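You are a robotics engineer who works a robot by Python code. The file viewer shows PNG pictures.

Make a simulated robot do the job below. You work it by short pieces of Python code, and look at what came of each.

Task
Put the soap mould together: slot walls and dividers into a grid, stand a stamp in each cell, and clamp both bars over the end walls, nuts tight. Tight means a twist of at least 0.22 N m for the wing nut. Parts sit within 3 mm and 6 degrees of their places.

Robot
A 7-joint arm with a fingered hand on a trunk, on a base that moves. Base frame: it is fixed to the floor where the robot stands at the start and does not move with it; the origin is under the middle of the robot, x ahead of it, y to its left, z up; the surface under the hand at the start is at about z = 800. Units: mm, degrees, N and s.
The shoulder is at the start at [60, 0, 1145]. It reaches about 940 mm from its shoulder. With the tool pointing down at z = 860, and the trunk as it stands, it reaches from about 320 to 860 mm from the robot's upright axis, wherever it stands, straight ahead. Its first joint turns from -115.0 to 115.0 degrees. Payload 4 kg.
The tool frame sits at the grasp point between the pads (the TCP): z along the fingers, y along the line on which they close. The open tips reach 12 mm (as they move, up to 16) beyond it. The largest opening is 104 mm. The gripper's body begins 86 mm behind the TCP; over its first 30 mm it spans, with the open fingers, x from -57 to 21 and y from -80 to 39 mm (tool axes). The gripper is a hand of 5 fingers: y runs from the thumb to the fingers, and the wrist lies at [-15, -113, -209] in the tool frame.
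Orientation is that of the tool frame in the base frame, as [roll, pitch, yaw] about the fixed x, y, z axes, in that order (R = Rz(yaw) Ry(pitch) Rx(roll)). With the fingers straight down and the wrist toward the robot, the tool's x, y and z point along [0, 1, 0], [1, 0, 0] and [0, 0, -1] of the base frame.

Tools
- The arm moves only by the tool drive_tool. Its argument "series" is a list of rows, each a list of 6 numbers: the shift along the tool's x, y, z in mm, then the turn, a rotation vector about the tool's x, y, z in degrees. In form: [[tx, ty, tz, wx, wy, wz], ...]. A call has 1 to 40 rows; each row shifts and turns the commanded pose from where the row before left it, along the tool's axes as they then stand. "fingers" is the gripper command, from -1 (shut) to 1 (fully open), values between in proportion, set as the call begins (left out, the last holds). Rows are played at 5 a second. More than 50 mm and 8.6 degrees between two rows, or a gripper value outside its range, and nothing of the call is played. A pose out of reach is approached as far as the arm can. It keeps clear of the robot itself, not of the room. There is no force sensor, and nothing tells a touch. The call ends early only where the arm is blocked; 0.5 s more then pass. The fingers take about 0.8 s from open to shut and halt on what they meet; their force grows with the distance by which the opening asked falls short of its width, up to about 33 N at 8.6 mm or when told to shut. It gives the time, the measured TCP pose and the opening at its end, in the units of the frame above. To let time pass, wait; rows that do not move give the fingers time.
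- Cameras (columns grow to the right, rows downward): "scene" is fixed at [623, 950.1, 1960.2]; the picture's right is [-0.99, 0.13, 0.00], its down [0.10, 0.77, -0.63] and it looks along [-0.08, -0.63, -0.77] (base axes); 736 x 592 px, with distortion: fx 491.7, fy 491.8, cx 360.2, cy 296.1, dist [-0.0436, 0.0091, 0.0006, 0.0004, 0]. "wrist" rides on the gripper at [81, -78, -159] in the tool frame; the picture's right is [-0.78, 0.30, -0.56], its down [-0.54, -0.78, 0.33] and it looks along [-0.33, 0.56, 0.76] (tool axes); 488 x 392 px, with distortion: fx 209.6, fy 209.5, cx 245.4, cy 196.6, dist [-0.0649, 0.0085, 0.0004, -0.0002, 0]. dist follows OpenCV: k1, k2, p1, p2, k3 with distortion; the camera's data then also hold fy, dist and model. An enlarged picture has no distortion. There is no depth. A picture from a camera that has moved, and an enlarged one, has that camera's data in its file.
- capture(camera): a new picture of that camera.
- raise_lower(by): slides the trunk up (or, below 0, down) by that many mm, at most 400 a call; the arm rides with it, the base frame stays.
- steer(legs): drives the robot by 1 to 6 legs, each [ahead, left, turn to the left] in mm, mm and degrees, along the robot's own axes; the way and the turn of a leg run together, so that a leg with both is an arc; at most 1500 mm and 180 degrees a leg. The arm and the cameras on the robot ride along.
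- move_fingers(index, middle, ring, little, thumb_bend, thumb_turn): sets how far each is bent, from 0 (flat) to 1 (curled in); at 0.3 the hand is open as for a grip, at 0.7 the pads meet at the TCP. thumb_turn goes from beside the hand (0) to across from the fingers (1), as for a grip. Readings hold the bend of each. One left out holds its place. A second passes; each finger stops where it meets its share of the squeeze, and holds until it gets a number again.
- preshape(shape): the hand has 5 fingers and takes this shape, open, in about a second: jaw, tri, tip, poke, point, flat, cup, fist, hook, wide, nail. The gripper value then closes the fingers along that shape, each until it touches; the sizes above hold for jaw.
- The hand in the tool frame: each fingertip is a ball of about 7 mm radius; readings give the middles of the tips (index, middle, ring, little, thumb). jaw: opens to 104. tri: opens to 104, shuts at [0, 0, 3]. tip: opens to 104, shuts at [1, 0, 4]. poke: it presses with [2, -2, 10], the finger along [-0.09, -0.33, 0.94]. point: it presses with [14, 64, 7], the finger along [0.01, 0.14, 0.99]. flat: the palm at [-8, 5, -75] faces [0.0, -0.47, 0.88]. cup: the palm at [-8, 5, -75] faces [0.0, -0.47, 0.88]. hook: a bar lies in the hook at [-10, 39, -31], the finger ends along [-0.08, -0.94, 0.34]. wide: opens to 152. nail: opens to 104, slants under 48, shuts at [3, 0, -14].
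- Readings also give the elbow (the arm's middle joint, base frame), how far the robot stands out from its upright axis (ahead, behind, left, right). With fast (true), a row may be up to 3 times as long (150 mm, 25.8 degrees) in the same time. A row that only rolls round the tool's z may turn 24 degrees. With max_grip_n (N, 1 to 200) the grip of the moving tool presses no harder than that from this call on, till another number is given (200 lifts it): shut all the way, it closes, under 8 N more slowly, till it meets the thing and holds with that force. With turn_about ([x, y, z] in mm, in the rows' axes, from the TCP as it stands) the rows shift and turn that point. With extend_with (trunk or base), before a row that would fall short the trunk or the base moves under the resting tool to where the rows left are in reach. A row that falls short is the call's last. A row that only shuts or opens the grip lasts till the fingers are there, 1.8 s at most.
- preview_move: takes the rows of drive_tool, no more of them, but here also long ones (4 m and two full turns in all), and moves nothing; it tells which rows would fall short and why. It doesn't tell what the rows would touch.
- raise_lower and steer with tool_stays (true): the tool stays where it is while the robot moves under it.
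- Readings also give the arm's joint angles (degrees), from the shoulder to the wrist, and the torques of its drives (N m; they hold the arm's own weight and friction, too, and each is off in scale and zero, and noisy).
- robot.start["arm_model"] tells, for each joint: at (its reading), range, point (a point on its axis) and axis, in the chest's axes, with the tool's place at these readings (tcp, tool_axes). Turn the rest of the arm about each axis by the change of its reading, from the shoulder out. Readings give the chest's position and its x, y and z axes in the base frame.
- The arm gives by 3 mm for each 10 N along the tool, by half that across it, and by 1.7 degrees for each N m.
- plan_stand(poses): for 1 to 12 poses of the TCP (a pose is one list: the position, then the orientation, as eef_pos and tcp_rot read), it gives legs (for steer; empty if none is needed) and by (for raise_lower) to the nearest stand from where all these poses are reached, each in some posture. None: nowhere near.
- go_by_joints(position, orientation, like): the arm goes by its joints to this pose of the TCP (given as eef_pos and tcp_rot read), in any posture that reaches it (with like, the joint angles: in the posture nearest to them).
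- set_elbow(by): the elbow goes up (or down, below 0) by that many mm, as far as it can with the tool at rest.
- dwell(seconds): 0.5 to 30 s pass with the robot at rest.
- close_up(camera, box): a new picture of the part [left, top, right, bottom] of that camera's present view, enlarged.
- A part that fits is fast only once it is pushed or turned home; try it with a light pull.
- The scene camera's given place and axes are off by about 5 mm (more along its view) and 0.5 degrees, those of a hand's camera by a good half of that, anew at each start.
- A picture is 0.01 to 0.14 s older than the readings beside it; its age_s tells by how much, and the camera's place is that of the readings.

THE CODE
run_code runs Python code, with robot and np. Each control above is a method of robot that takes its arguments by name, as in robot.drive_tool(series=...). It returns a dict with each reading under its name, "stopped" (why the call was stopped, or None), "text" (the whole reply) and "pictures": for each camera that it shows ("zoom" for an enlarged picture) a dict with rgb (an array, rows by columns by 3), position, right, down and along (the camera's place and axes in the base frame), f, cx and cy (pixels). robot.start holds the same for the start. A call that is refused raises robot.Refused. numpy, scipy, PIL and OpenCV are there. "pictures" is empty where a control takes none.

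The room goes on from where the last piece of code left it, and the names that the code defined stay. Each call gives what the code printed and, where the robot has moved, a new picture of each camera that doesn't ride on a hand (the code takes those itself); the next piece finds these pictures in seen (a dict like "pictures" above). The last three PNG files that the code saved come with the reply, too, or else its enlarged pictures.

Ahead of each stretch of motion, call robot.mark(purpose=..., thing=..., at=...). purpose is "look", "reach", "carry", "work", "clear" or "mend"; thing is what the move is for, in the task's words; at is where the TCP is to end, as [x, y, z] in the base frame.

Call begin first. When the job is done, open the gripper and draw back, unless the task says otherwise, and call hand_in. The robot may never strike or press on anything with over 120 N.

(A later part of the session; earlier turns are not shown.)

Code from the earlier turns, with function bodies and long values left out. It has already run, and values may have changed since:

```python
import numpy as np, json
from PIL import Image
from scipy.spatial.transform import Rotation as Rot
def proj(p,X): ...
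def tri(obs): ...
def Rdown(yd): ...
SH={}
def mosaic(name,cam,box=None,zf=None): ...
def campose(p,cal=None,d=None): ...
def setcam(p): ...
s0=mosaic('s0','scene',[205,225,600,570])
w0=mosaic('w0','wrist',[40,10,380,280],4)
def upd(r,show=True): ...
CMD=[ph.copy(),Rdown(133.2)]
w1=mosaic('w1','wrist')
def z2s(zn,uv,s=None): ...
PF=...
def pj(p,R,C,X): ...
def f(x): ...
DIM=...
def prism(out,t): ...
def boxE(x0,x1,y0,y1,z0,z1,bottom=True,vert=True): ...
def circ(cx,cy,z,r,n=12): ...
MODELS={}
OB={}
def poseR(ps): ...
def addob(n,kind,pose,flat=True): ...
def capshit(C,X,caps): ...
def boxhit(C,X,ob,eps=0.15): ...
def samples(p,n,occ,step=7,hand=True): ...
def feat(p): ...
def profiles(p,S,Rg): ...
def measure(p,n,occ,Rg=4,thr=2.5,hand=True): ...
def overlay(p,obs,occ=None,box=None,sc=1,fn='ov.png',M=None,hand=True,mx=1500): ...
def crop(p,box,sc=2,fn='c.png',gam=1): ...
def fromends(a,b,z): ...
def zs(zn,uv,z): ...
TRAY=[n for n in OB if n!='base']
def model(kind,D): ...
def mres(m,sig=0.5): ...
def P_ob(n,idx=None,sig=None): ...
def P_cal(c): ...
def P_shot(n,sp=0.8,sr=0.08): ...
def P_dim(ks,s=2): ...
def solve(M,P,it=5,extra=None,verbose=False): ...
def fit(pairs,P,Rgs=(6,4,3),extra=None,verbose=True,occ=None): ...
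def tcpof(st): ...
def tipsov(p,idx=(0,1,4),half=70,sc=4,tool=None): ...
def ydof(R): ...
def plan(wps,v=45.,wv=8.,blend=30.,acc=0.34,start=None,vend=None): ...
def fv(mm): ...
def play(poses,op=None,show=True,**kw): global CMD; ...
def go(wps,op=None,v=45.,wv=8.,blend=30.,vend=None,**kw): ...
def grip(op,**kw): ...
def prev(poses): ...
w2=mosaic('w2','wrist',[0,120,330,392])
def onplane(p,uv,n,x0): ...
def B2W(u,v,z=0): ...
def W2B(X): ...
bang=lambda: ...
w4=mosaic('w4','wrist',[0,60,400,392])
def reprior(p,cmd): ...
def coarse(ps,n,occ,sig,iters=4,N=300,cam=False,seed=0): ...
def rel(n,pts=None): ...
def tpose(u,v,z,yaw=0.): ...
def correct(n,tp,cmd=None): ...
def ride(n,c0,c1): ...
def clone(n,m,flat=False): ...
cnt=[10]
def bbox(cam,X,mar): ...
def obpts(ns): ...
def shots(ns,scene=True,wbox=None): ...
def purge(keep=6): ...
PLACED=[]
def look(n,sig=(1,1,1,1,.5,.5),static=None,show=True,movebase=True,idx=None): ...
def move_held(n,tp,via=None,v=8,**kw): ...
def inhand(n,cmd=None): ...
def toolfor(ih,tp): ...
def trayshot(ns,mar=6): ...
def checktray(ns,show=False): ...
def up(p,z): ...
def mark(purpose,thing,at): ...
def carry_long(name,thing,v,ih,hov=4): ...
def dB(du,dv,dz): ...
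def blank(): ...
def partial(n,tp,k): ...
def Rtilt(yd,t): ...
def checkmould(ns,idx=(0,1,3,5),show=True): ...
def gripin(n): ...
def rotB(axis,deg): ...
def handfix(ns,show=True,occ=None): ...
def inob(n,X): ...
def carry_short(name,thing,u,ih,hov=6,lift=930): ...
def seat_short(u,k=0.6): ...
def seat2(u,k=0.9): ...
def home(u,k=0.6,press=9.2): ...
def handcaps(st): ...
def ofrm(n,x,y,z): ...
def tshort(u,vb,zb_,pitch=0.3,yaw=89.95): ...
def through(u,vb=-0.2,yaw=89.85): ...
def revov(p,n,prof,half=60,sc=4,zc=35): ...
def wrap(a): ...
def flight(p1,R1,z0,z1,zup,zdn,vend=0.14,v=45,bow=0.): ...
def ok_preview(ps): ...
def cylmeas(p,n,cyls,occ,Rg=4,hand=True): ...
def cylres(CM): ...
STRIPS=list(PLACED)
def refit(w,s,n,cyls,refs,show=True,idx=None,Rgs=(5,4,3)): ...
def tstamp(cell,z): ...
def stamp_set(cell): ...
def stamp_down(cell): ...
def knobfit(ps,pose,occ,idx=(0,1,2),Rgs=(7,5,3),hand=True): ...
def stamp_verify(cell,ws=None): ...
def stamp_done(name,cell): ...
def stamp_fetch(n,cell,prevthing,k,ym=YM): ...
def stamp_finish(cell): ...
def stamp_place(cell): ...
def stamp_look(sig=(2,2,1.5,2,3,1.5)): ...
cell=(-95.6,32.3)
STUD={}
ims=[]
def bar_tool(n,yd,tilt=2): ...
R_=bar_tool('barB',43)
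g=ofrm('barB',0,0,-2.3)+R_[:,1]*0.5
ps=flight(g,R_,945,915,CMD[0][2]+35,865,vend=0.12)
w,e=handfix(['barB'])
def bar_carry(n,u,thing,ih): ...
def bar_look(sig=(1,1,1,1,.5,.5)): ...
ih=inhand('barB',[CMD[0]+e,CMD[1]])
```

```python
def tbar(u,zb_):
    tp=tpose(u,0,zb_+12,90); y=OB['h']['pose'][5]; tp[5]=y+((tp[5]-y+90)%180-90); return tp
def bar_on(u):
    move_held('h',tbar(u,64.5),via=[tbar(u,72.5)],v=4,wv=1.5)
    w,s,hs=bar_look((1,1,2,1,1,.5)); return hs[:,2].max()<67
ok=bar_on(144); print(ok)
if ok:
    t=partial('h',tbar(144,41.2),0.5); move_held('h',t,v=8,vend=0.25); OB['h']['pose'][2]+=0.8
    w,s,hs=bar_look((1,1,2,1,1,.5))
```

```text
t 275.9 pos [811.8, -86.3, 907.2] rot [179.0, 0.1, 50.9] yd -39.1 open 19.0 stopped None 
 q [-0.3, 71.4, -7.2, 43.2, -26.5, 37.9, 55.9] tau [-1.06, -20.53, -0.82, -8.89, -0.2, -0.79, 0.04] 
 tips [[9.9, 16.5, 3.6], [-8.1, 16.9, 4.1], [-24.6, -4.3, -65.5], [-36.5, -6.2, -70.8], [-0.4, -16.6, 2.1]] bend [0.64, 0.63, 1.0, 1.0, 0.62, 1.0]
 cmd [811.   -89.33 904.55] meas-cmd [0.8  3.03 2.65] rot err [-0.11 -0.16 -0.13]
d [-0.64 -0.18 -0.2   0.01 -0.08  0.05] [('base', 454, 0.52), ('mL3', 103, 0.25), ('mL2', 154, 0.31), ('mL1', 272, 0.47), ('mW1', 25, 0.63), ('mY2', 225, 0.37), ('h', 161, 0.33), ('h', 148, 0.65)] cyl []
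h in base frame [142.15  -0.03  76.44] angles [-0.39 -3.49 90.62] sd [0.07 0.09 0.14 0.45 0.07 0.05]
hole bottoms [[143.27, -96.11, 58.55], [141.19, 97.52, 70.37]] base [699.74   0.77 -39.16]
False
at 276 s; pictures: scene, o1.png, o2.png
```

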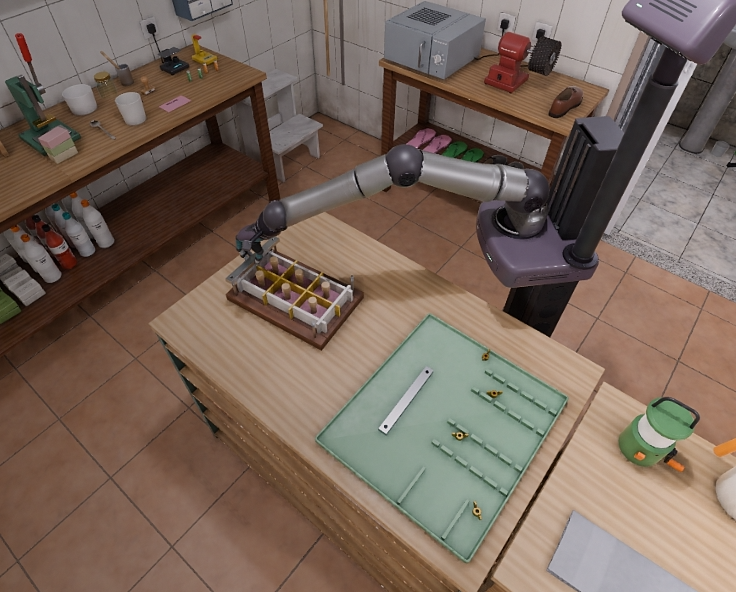

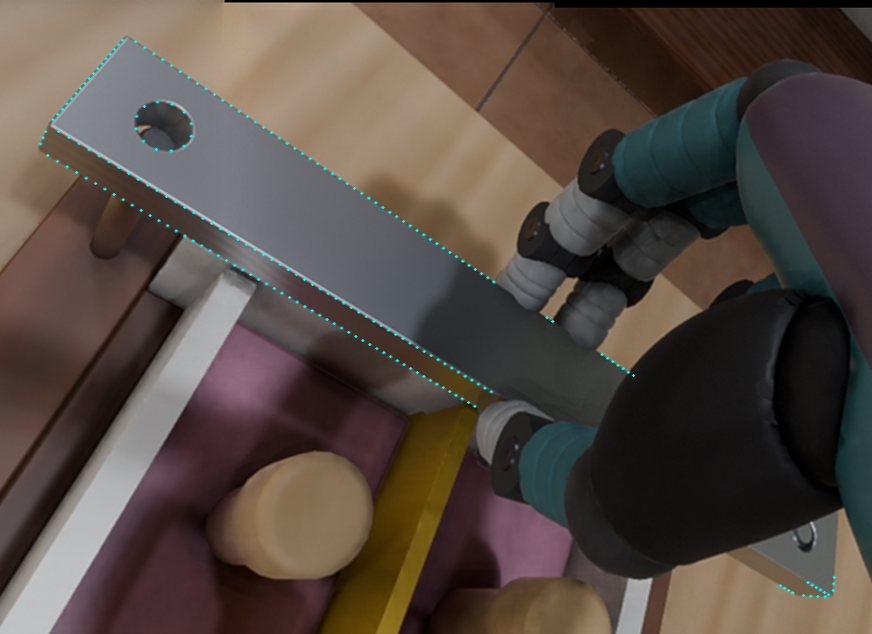

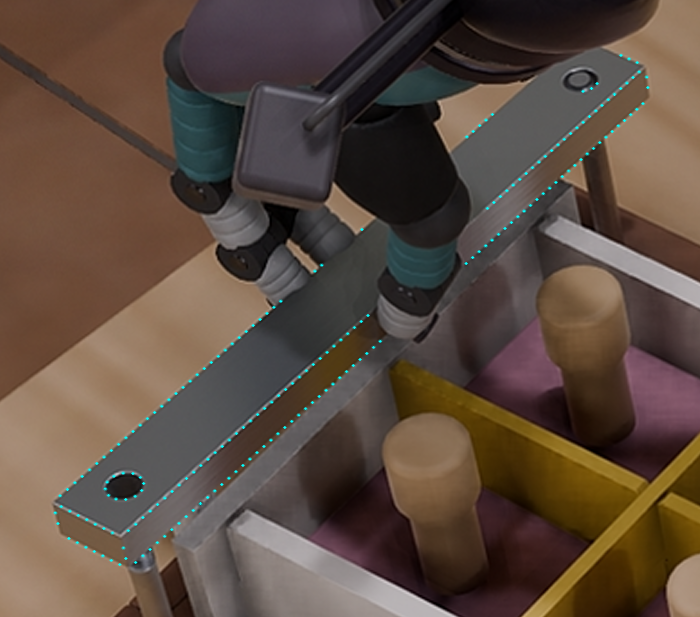

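```python
mark('mend','first bar',CMD[0])
p0,R0=CMD[0].copy(),CMD[1].copy()
r=play([(p0+dB(0.5,-0.1,2),rotB(2,-0.3)@R0),(p0+dB(1.3,-0.3,3.2),rotB(2,-0.7)@R0),(p0+dB(1.8,-0.3,3.2),rotB(2,-0.9)@R0),(p0+dB(1.8,-0.3,1.5),rotB(2,-0.9)@R0),(p0+dB(1.6,-0.2,-0.5),rotB(2,-0.8)@R0)])
OB['h']['pose'][:]=tbar(144,64); OB['h']['pose'][4]=-1
w,s,hs=bar_look((1,1,2,1,2,.7))
```

```text
t 277.3 pos [813.1, -88.6, 904.3] rot [179.1, 0.1, 50.5] yd -39.5 open 19.0 stopped None 
 q [-0.3, 71.8, -7.3, 42.4, -26.3, 38.5, 56.1] tau [-0.14, -21.12, -1.15, -9.04, -0.34, -0.82, 0.06] 
 tips [[9.9, 16.5, 3.6], [-8.1, 16.9, 4.1], [-24.6, -4.3, -65.5], [-36.5, -6.2, -70.8], [-1.5, -16.4, 2.1]] bend [0.64, 0.63, 1.0, 1.0, 0.62, 1.0]
 cmd [812.11 -90.49 904.05] meas-cmd [0.99 1.89 0.25] rot err [-0.05 -0.08  0.27]
d [-0.72 -0.46 -0.99  0.11 -0.03  0.02] [('base', 411, 0.53), ('mL3', 102, 0.26), ('mL2', 153, 0.3), ('mL1', 268, 0.54), ('mW1', 36, 0.7), ('mY2', 226, 0.63), ('h', 175, 0.37), ('h', 151, 0.77)] cyl []
h in base frame [143.47  -0.14  75.73] angles [-0.17 -3.88 90.79] sd [0.08 0.09 0.15 0.46 0.07 0.05]
hole bottoms [[144.83, -96.1, 57.2], [142.15, 97.44, 70.32]] base [699.76   0.77 -39.18]
at 277 s; pictures: scene, o1.png, o2.png
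```

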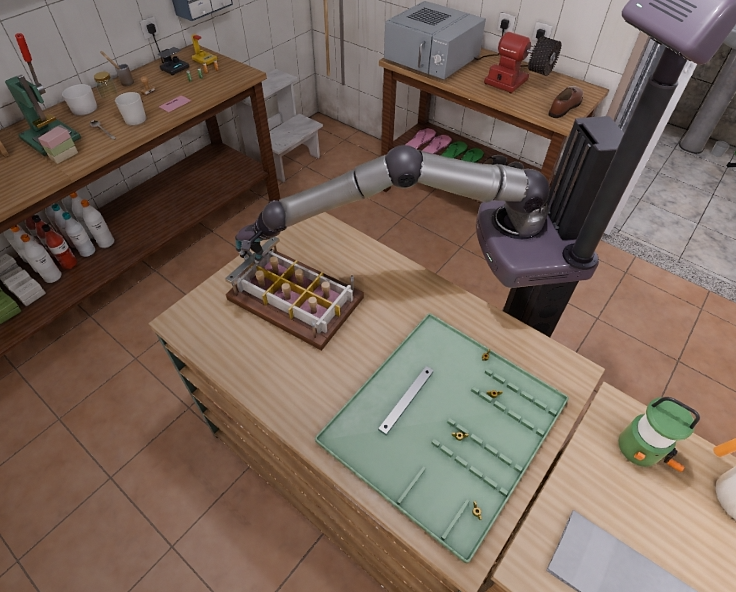

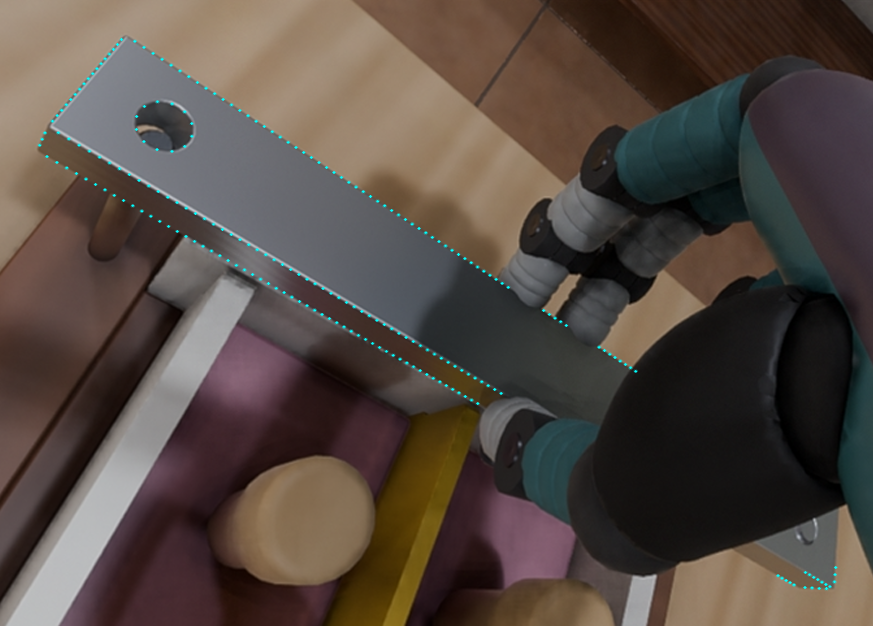

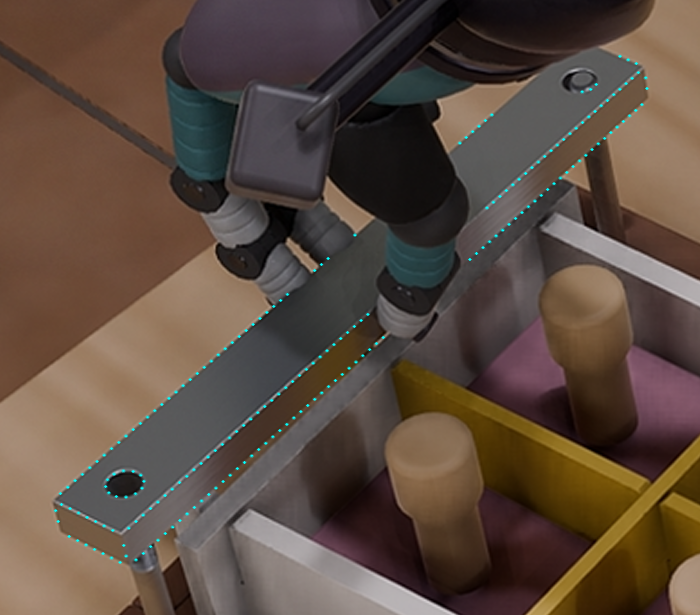

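```python
p0,R0=CMD[0].copy(),CMD[1].copy()
r=play([(p0+dB(0.2,0,2.5),rotB(2,-0.4)@R0),(p0+dB(0.5,-0.2,3.8),rotB(2,-1.0)@R0),(p0+dB(0.7,-0.2,4),rotB(2,-1.5)@R0),(p0+dB(0.7,-0.2,4),rotB(2,-1.5)@R0),(p0+dB(0.7,-0.2,2.5),rotB(2,-1.5)@R0)])
OB['h']['pose'][:]=tbar(144,66); OB['h']['pose'][4]=-1
w,s,hs=bar_look((1,1,2,1,2,.7))
```

```text
t 278.6 pos [814.4, -89.7, 906.3] rot [179.3, 0.2, 48.9] yd -41.1 open 18.6 stopped None 
 q [-0.6, 72.1, -7.8, 41.3, -26.1, 40.1, 57.3] tau [-0.65, -21.54, -1.21, -9.33, -0.35, -0.77, 0.12] 
 tips [[8.1, 16.5, 4.0], [-9.5, 16.2, 3.0], [-24.6, -4.3, -65.5], [-36.5, -6.2, -70.8], [-1.5, -16.4, 2.1]] bend [0.63, 0.63, 1.0, 1.0, 0.62, 1.0]
 cmd [812.53 -91.09 906.55] meas-cmd [ 1.87  1.39 -0.25] rot err [0.   0.14 0.17]
d [-1.04 -0.1  -1.15  0.08 -0.01  0.03] [('base', 199, 0.45), ('mL3', 105, 0.24), ('mL2', 151, 0.36), ('mL1', 261, 0.53), ('mW1', 34, 0.9), ('mY2', 224, 0.72), ('h', 185, 0.29), ('h', 151, 0.73)] cyl []
h in base frame [144.13   0.17  77.81] angles [ 0.11 -0.07 89.37] sd [0.07 0.09 0.14 0.45 0.07 0.05]
hole bottoms [[143.05, -96.81, 65.69], [145.17, 97.18, 65.93]] base [699.74   0.76 -39.17]
at 279 s; pictures: scene, o1.png, o2.png
```

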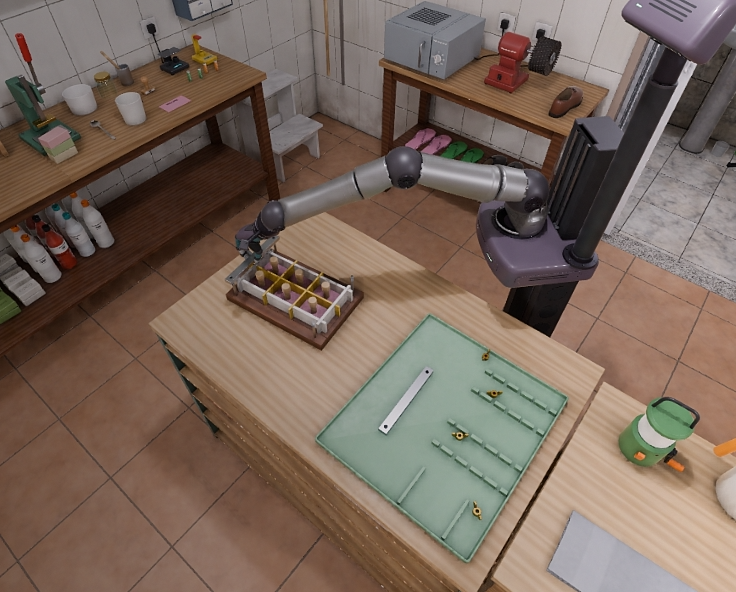

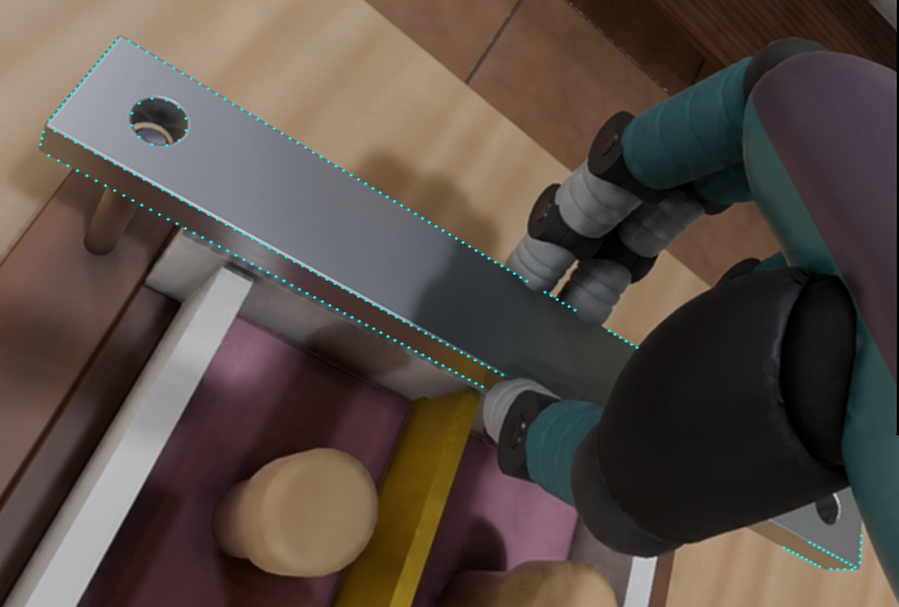

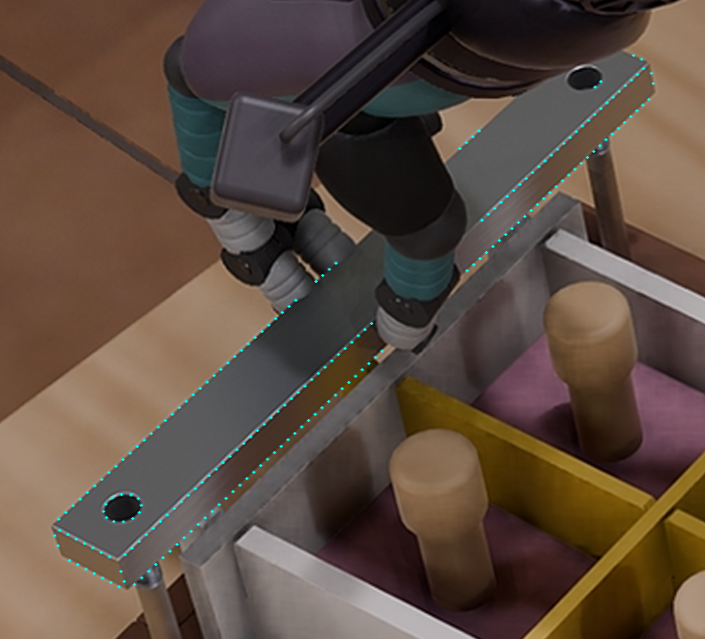

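```python
mark('carry','first bar',up(CMD[0],883))
t=tbar(144,41.5); t[5]+=0.15
move_held('h',t,v=7,vend=0.25); OB['h']['pose'][2]+=0.6
w,s,hs=bar_look((1,1,1.5,1,1,.5))
```

```text
t 280.0 pos [814.4, -88.9, 882.5] rot [179.2, 0.3, 49.5] yd -40.5 open 18.6 stopped None 
 q [-0.6, 74.6, -8.2, 40.6, -26.2, 38.3, 57.8] tau [-0.09, -20.94, -1.33, -8.82, -0.36, -0.74, 0.1] 
 tips [[8.1, 16.5, 4.0], [-9.5, 16.2, 3.0], [-24.6, -4.3, -65.5], [-36.5, -6.2, -70.8], [-0.3, -16.5, 1.2]] bend [0.64, 0.64, 1.0, 1.0, 0.62, 1.0]
 cmd [812.33 -91.12 882.24] meas-cmd [2.07 2.22 0.26] rot err [-0.01  0.17 -0.01]
d [-0.3  -0.75 -1.41  0.08  0.05  0.12] [('base', 150, 0.49), ('mL3', 84, 0.29), ('mL2', 136, 0.37), ('mL1', 245, 0.4), ('mW1', 4, 0.88), ('mY2', 211, 0.41), ('h', 173, 0.3), ('h', 136, 0.59)] cyl []
h in base frame [144.42   0.55  54.34] angles [-0.2  -0.   89.69] sd [0.08 0.09 0.15 0.47 0.08 0.06]
hole bottoms [[143.93, -96.45, 42.34], [144.99, 97.55, 42.35]] base [699.76   0.79 -39.16]
at 280 s; pictures: scene, o1.png, o2.png
```

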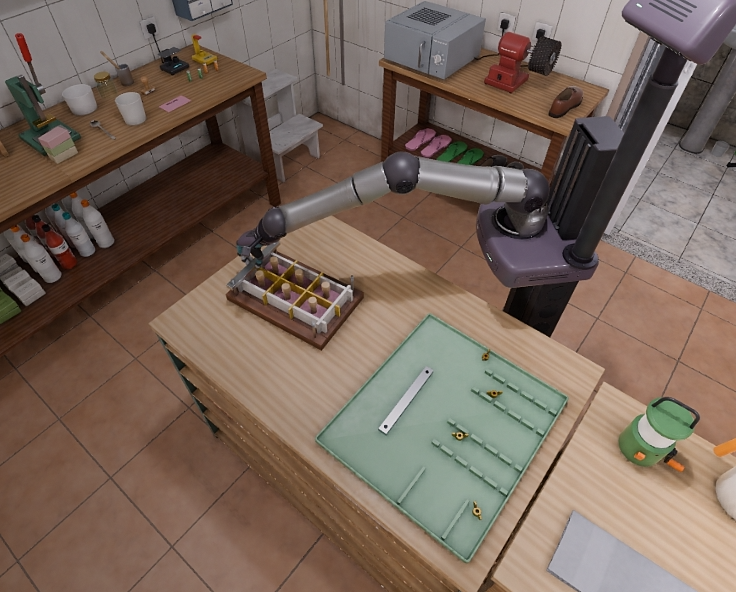

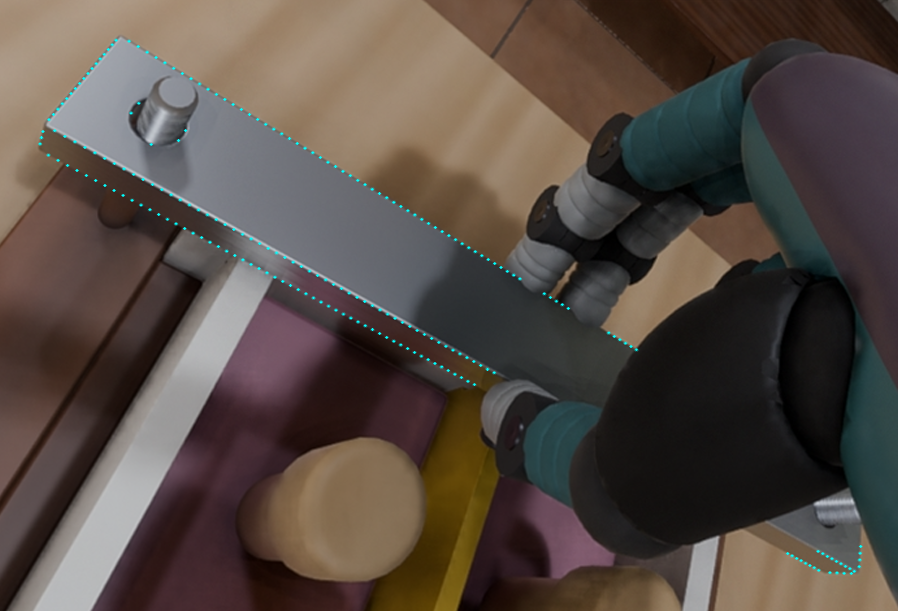

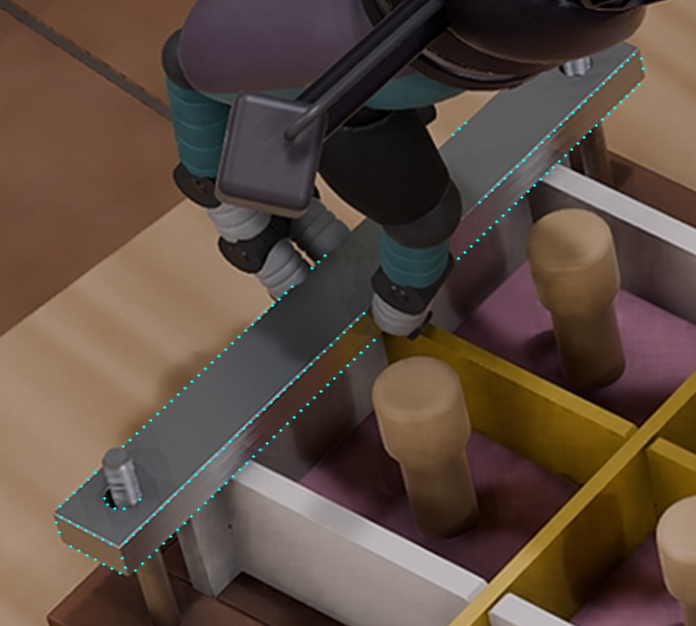

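```python
clone('h','mB1'); PLACED.append('mB1'); OB['mB1']['pose'][3:5]=0
R_=bar_tool('barA',-44); g=ofrm('barA',0,0,-0.6)+R_[:,1]*0.5
mark('clear','first bar',up(CMD[0],935)); grip(36,show=False)
ps=flight(g,R_,945,920,CMD[0][2]+38,865,vend=0.12); ok_preview(ps); mark('reach','second bar',g); play(ps)
w,e=handfix(['barA'])
```

```text
t 286.8 pos [428.2, 383.9, 820.5] rot [178.2, 0.0, 46.6] yd -43.4 open 37.7 stopped None 
 q [-70.8, 64.7, -17.9, 79.3, -27.5, 51.4, 125.0] tau [-0.23, -16.71, -2.21, -4.6, -0.38, 0.51, 0.04] 
 tips [[7.9, 25.4, 3.7], [-8.4, 24.4, 3.8], [-24.2, -7.4, -56.9], [-37.3, -8.5, -62.1], [0.1, -26.6, 3.2]] bend [0.56, 0.56, 0.95, 0.97, 0.55, 1.0]
 cmd [428.23 380.06 817.92] meas-cmd [-0.03  3.84  2.58] rot err [0.14 0.14 0.42]
   w105 barA 199 / 203 med|r| 0.82
tcp by picture - cmd [-0.99  2.03  1.44] in tool [ 0.78 -2.07 -1.51]
at 287 s; pictures: scene, o1.png
```

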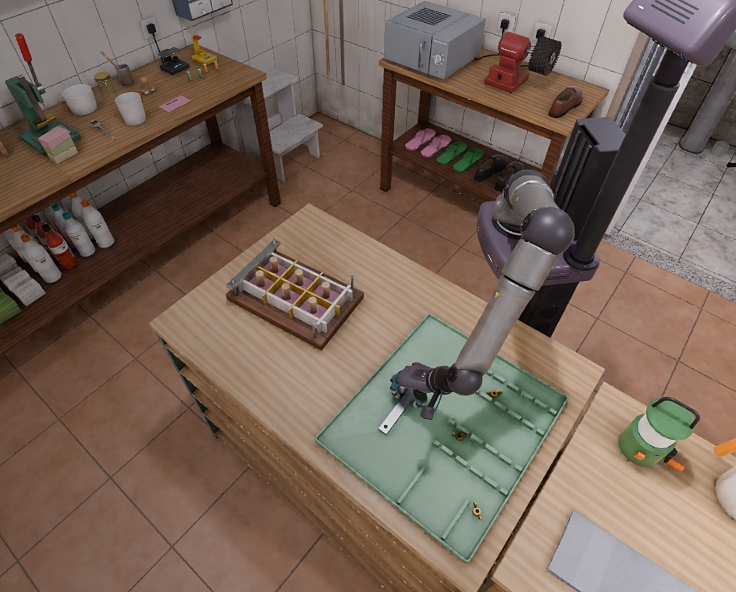

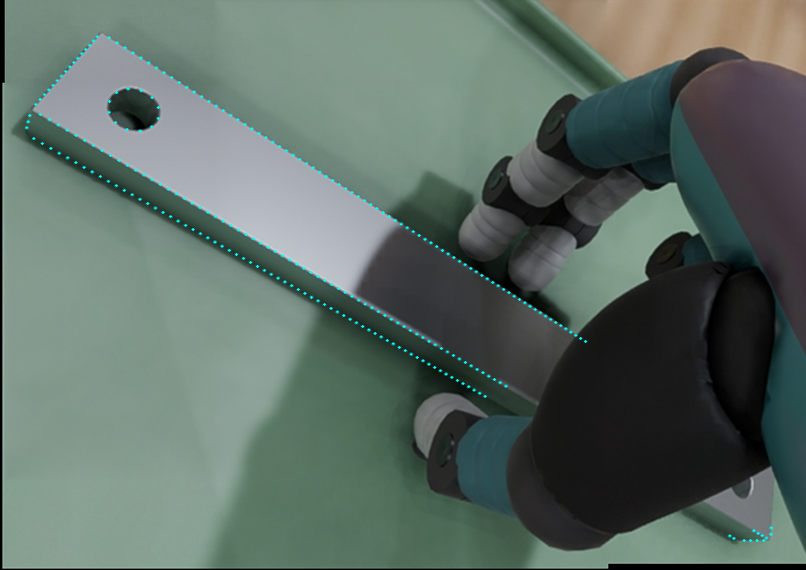

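```python
d_=R_[:,1]*1.6+[0,0,-1.0]
play([(CMD[0]+d_,R_)],show=False)
ih=inhand('barA',[CMD[0]+e,CMD[1]]); grip(0,max_grip_n=18)
w,s,hs=bar_carry('barA',-144,'second bar',ih)
```

```text
t 289.9 pos [429.0, 379.7, 817.8] rot [178.3, 0.0, 46.5] yd -43.5 open 19.6 stopped None 
 q [-70.6, 64.7, -18.0, 79.6, -27.5, 50.9, 125.0] tau [0.3, -16.18, -2.1, -3.88, -0.31, 0.72, 0.01] 
 tips [[9.4, 17.1, 4.2], [-8.6, 16.4, 3.5], [-24.3, -7.4, -61.4], [-36.6, -8.0, -66.9], [0.3, -17.4, 3.3]] bend [0.63, 0.63, 0.99, 1.0, 0.63, 1.0]
 cmd [429.38 378.95 816.98] meas-cmd [-0.38  0.75  0.82] rot err [0.21 0.22 0.32]
t 293.9 pos [588.9, 92.1, 923.7] rot [178.3, 0.2, 50.8] yd -39.2 open 19.6 stopped None 
 q [-41.1, 45.9, -28.1, 99.4, -37.5, 23.9, 95.7] tau [-0.62, -14.5, -2.65, -5.92, -0.25, 0.04, 0.07] 
 tips [[8.4, 17.6, 3.7], [-8.6, 16.4, 3.5], [-25.0, -4.2, -65.4], [-37.3, -6.1, -70.4], [0.3, -17.4, 3.3]] bend [0.63, 0.63, 1.0, 1.0, 0.63, 1.0]
 cmd [588.58  92.35 921.08] meas-cmd [ 0.32 -0.25  2.62] rot err [ 0.03  0.36 -0.04]
d [ 0.26  0.08 -0.45  0.11 -0.01 -0.02] [('base', 487, 0.52), ('mL3', 44, 0.48), ('mL2', 127, 0.39), ('mL1', 139, 0.48), ('mW1', 24, 0.62), ('mW2', 80, 0.56), ('mY2', 101, 0.47), ('mY1', 81, 0.33), ('h', 184, 0.35), ('h', 109, 0.25)] cyl []
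h in base frame [-143.38    0.66   92.64] angles [-0.9   1.01 88.81] sd [0.07 0.09 0.16 0.47 0.07 0.05]
hole bottoms [[-145.21, -96.52, 82.36], [-141.18, 97.41, 78.93]] base [699.74   0.81 -39.16]
at 294 s; pictures: scene, o1.png, o2.png
```

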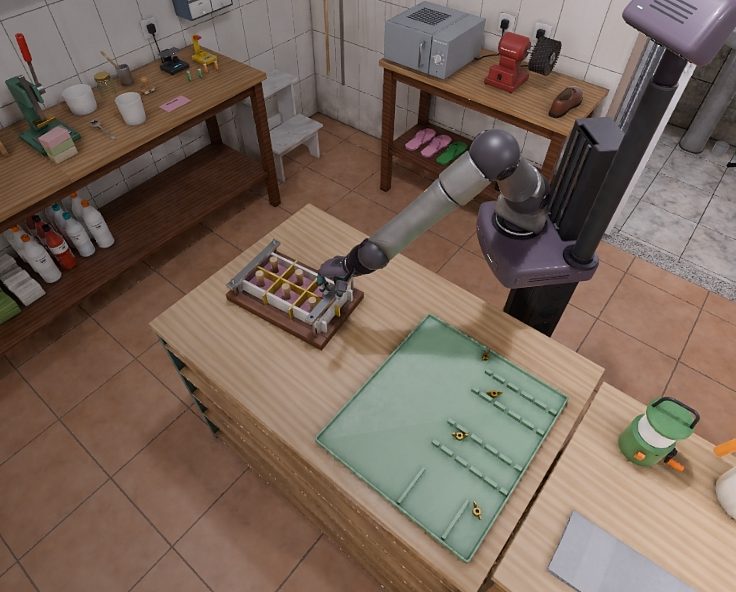

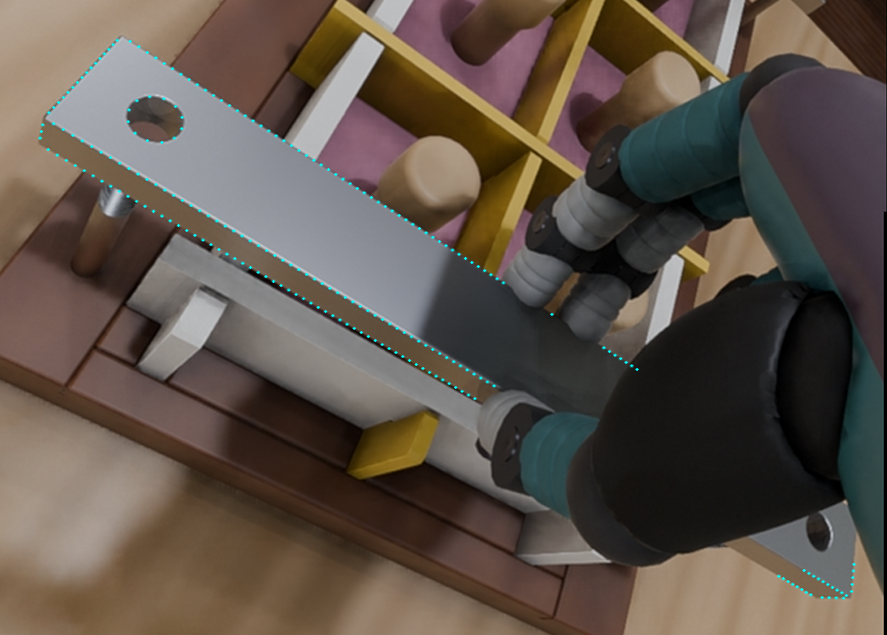

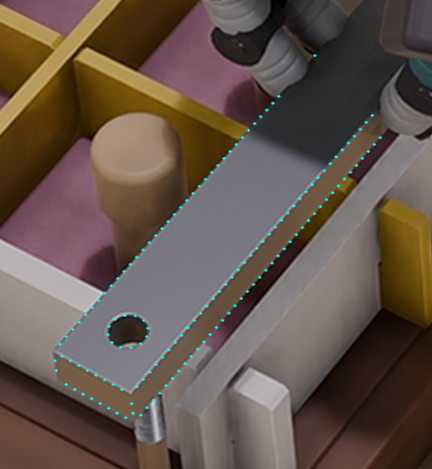

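```python
move_held('h',tbar(-144,72.5),v=4,wv=1)
w,s,hs=bar_look()
err=np.abs(hs[:,:2]-[[-144,-97],[-144,97]]); print(err)
if np.linalg.norm(err,axis=1).max()<1.0:
    t=partial('h',tbar(-144,65),0.5); move_held('h',t,v=3.5); w,s,hs=bar_look((1,1,2,1,1.5,.5))
```

```text
t 295.2 pos [589.0, 92.8, 912.2] rot [179.1, -1.0, 52.3] yd -37.7 open 19.6 stopped None 
 q [-40.4, 46.6, -28.0, 100.2, -37.6, 20.6, 95.7] tau [0.16, -14.56, -2.45, -5.4, -0.27, -0.02, 0.01] 
 tips [[8.4, 17.6, 3.7], [-8.6, 16.4, 3.5], [-25.0, -4.2, -65.4], [-37.3, -6.1, -70.4], [0.3, -17.4, 3.3]] bend [0.63, 0.63, 1.0, 1.0, 0.63, 1.0]
 cmd [587.67  92.26 912.96] meas-cmd [ 1.33  0.54 -0.76] rot err [0.11 0.19 0.29]
d [-0.52 -0.05 -0.68  0.11  0.    0.04] [('base', 435, 0.5), ('mL3', 34, 0.41), ('mL2', 120, 0.38), ('mL1', 134, 0.59), ('mW1', 31, 0.87), ('mW2', 39, 1.45), ('mY2', 107, 0.41), ('mY1', 83, 0.43), ('h', 194, 0.28), ('h', 109, 0.25)] cyl []
h in base frame [-144.74    1.36   82.49] angles [-0.42 -0.15 90.17] sd [0.07 0.09 0.16 0.46 0.07 0.05]
hole bottoms [[-144.37, -95.6, 70.24], [-144.94, 98.39, 70.74]] base [699.73   0.82 -39.16]
[[0.37 1.4 ]
 [0.94 1.39]]
at 295 s; pictures: scene, o1.png, o2.png
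```

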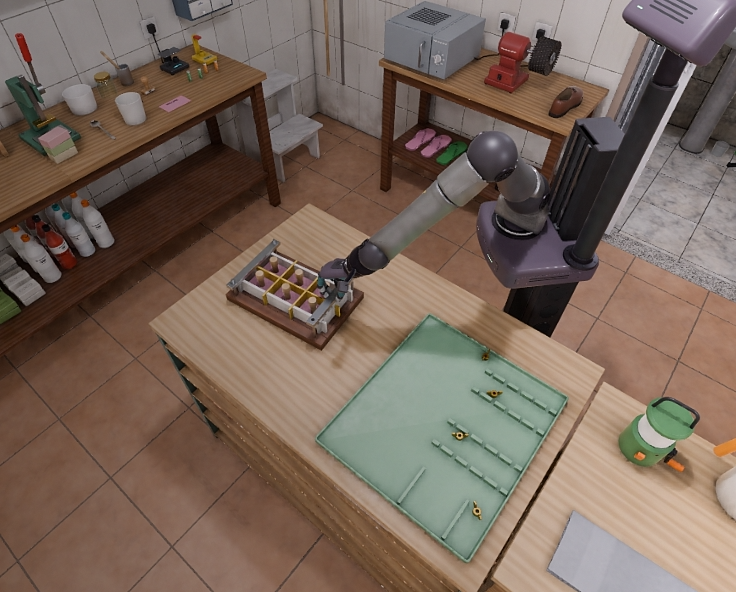

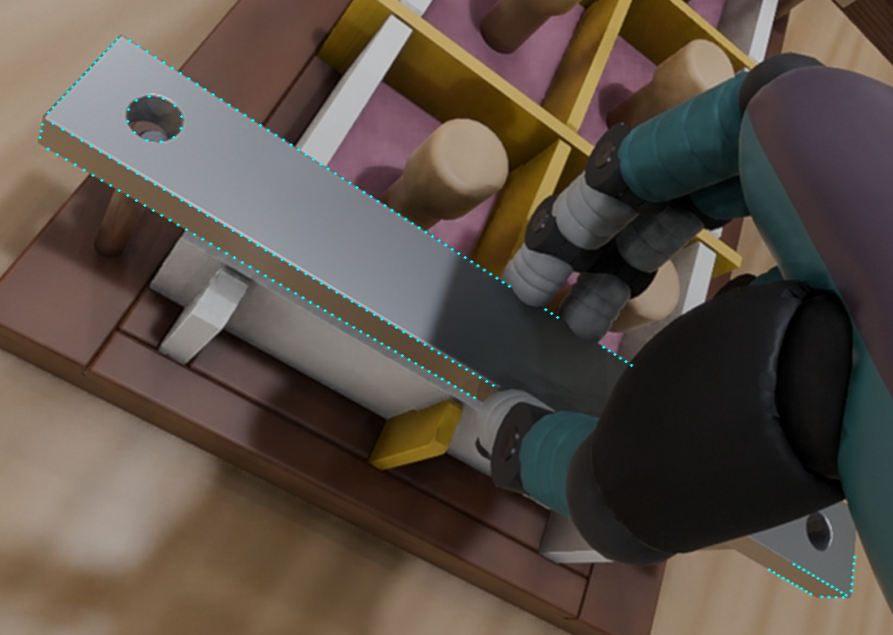

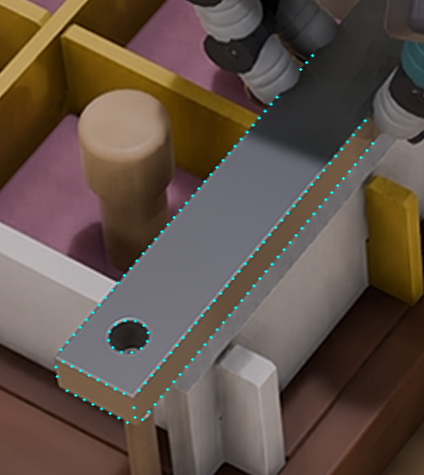

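```python
t1=partial('h',tbar(-144,71),0.85); t2=t1.copy(); t2[2]-=1; t3=t1.copy(); t3[2]-=3.2; t4=t1.copy(); t4[2]-=6
c0=[CMD[0].copy(),CMD[1].copy()]; ps=[correct('h',t) for t in(t1,t2,t3,t4)]; play(ps); ride('h',c0,ps[-1])
w,s,hs=bar_look((1,1,2,1,1.5,.5))
if hs[:,2].max()<67.5:
    t=partial('h',tbar(-144,41.5),0.6); move_held('h',t,v=7,vend=0.25); OB['h']['pose'][2]+=0.6
    w,s,hs=bar_look((1,1,1.5,1,1,.5))
```

```text
t 296.6 pos [587.5, 91.4, 907.8] rot [179.1, -1.0, 52.3] yd -37.7 open 19.1 stopped None 
 q [-40.7, 47.3, -28.3, 100.3, -37.7, 19.7, 96.2] tau [-0.48, -14.42, -2.64, -5.5, -0.22, 0.01, 0.07] 
 tips [[8.4, 17.6, 3.7], [-8.6, 16.4, 3.5], [-25.0, -4.2, -65.4], [-37.3, -6.1, -70.4], [0.3, -17.4, 3.3]] bend [0.63, 0.63, 1.0, 1.0, 0.63, 1.0]
 cmd [587.42  90.97 907.47] meas-cmd [0.08 0.43 0.33] rot err [-0.02 -0.16  0.43]
d [-0.9  -0.23 -1.12 -0.02  0.01  0.03] [('base', 436, 0.5), ('mL3', 36, 0.56), ('mL2', 124, 0.39), ('mL1', 130, 0.43), ('mW1', 32, 0.75), ('mW2', 38, 3.06), ('mY2', 110, 0.42), ('mY1', 66, 0.3), ('h', 188, 0.24), ('h', 108, 0.23)] cyl []
h in base frame [-144.69    0.84   77.55] angles [-0.41 -0.28 89.93] sd [0.07 0.09 0.16 0.47 0.07 0.05]
hole bottoms [[-144.71, -96.1, 65.08], [-144.49, 97.89, 66.03]] base [699.74   0.82 -39.16]
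t 298.3 pos [587.6, 91.3, 884.0] rot [179.6, -0.7, 52.4] yd -37.6 open 18.0 stopped None 
 q [-40.7, 50.8, -28.8, 99.7, -37.3, 17.5, 97.5] tau [-0.15, -14.22, -2.76, -4.63, -0.18, 0.2, 0.02] 
 tips [[8.4, 17.6, 3.7], [-8.5, 15.5, 2.2], [-25.0, -4.2, -65.4], [-37.3, -6.1, -70.4], [0.3, -17.4, 3.3]] bend [0.63, 0.63, 1.0, 1.0, 0.63, 1.0]
 cmd [587.42  90.32 883.42] meas-cmd [0.18 0.98 0.58] rot err [0.03 0.12 0.5 ]
d [-0.    0.04 -0.79  0.1  -0.01  0.03] [('base', 455, 0.56), ('mL3', 29, 0.33), ('mL2', 109, 0.3), ('mL1', 148, 0.46), ('mW1', 36, 0.89), ('mW2', 9, 1.61), ('mY2', 108, 0.63), ('mY1', 67, 0.33), ('h', 173, 0.39), ('h', 97, 0.4)] cyl []
h in base frame [-144.12   -0.98   54.16] angles [-0.84  0.05 90.2 ] sd [0.08 0.09 0.17 0.48 0.08 0.05]
hole bottoms [[-143.61, -97.99, 42.26], [-144.28, 96.01, 42.07]] base [699.75   0.8  -39.15]
at 298 s; pictures: scene, o1.png, o2.png
```

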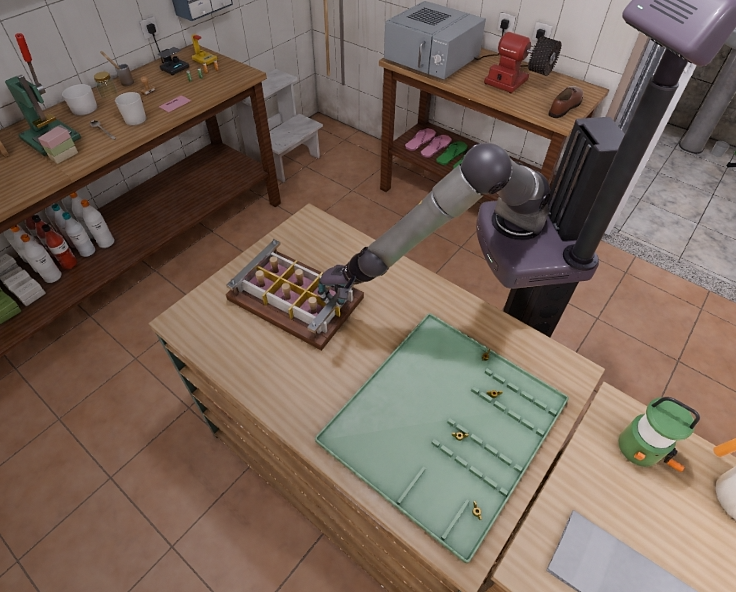

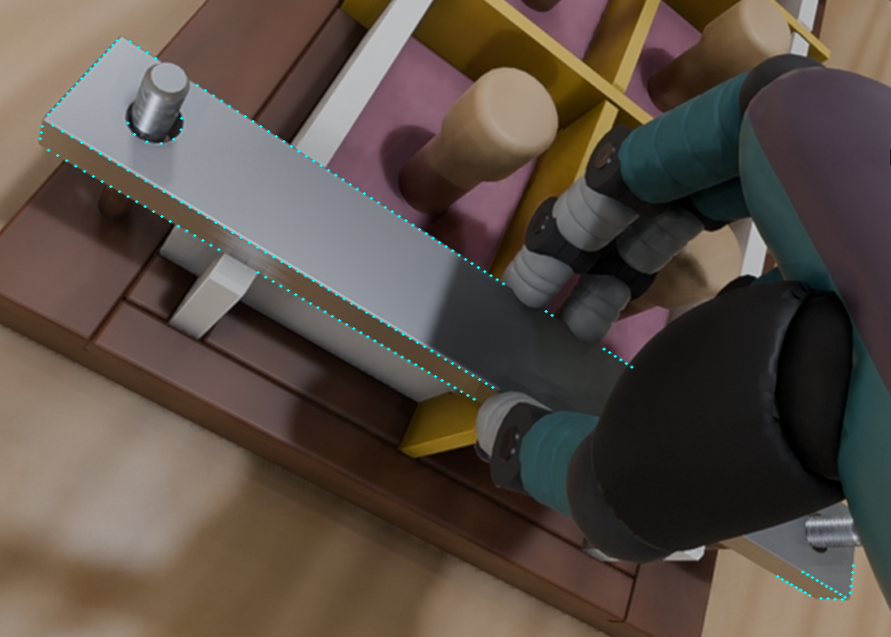

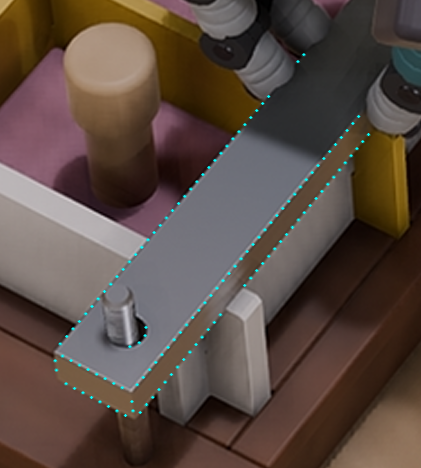

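```python
clone('h','mB2'); PLACED.append('mB2'); OB['mB2']['pose'][3:5]=0
NP={}
for k in('N1','N2','N3','N4'): NP[k]=tri([(SH[n],uv) for n,uv in PF[k]])[0]; print(k,NP[k])
def cr(p,X,half,size,gam=0.7):
    u=proj(p,X)[0]; return crop(p,[u[0]-half,u[1]-half,u[0]+half,u[1]+half],size/(2*half),None,gam)[:size,:size]
def pad(im,s): return np.pad(im,((0,s-im.shape[0]),(0,s-im.shape[1]),(0,0)))
S=380
row1=[cr(s0,NP[k],62,S) for k in('N1','N2','N3','N4')]
row2=[cr(w0,NP[k],62,S) for k in('N1','N2','N3','N4')]
row3=[cr(w2,NP['N2'],135,S),cr(w1,NP['N2'],90,S),cr(w1,NP['N3'],70,S),cr(w1,NP['N4'],45,S)]
Image.fromarray(np.vstack([np.hstack([pad(i,S) for i in r_]) for r_ in(row1,row2,row3)])).save('o1.png')
X=np.array([B2W(-144,97,50),B2W(-144,97,72)]); b=bbox('wrist',X,10); cnt[0]+=1; ww=mosaic('w%d'%cnt[0],'wrist',b,6); ww['pos0']=w['pos0'].copy(); ww['d']=w['d'].copy(); setcam(ww)
X=np.array([B2W(-144,-97,50),B2W(-144,-97,72)]); b=bbox('wrist',X,10); cnt[0]+=1; ww2=mosaic('w%d'%cnt[0],'wrist',b,6); ww2['pos0']=w['pos0'].copy(); ww2['d']=w['d'].copy(); setcam(ww2)
Image.fromarray(np.hstack([pad(cr(ww,B2W(-144,97,62),100,700),700),pad(cr(ww2,B2W(-144,-97,62),70,700),700)])).save('o2.png')
print(proj(ww2,[B2W(-140,-97,60),B2W(-140,-97,61.25)])*5)
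```

```text
N1 [189.88 281.73 817.46]
N2 [200.93 395.66 816.97]
N3 [318.76 496.8  817.77]
N4 [324.89 676.19 817.15]
[[1206.7   974.95]
 [1235.91  973.28]]
at 298 s; pictures: o1.png, o2.png
```

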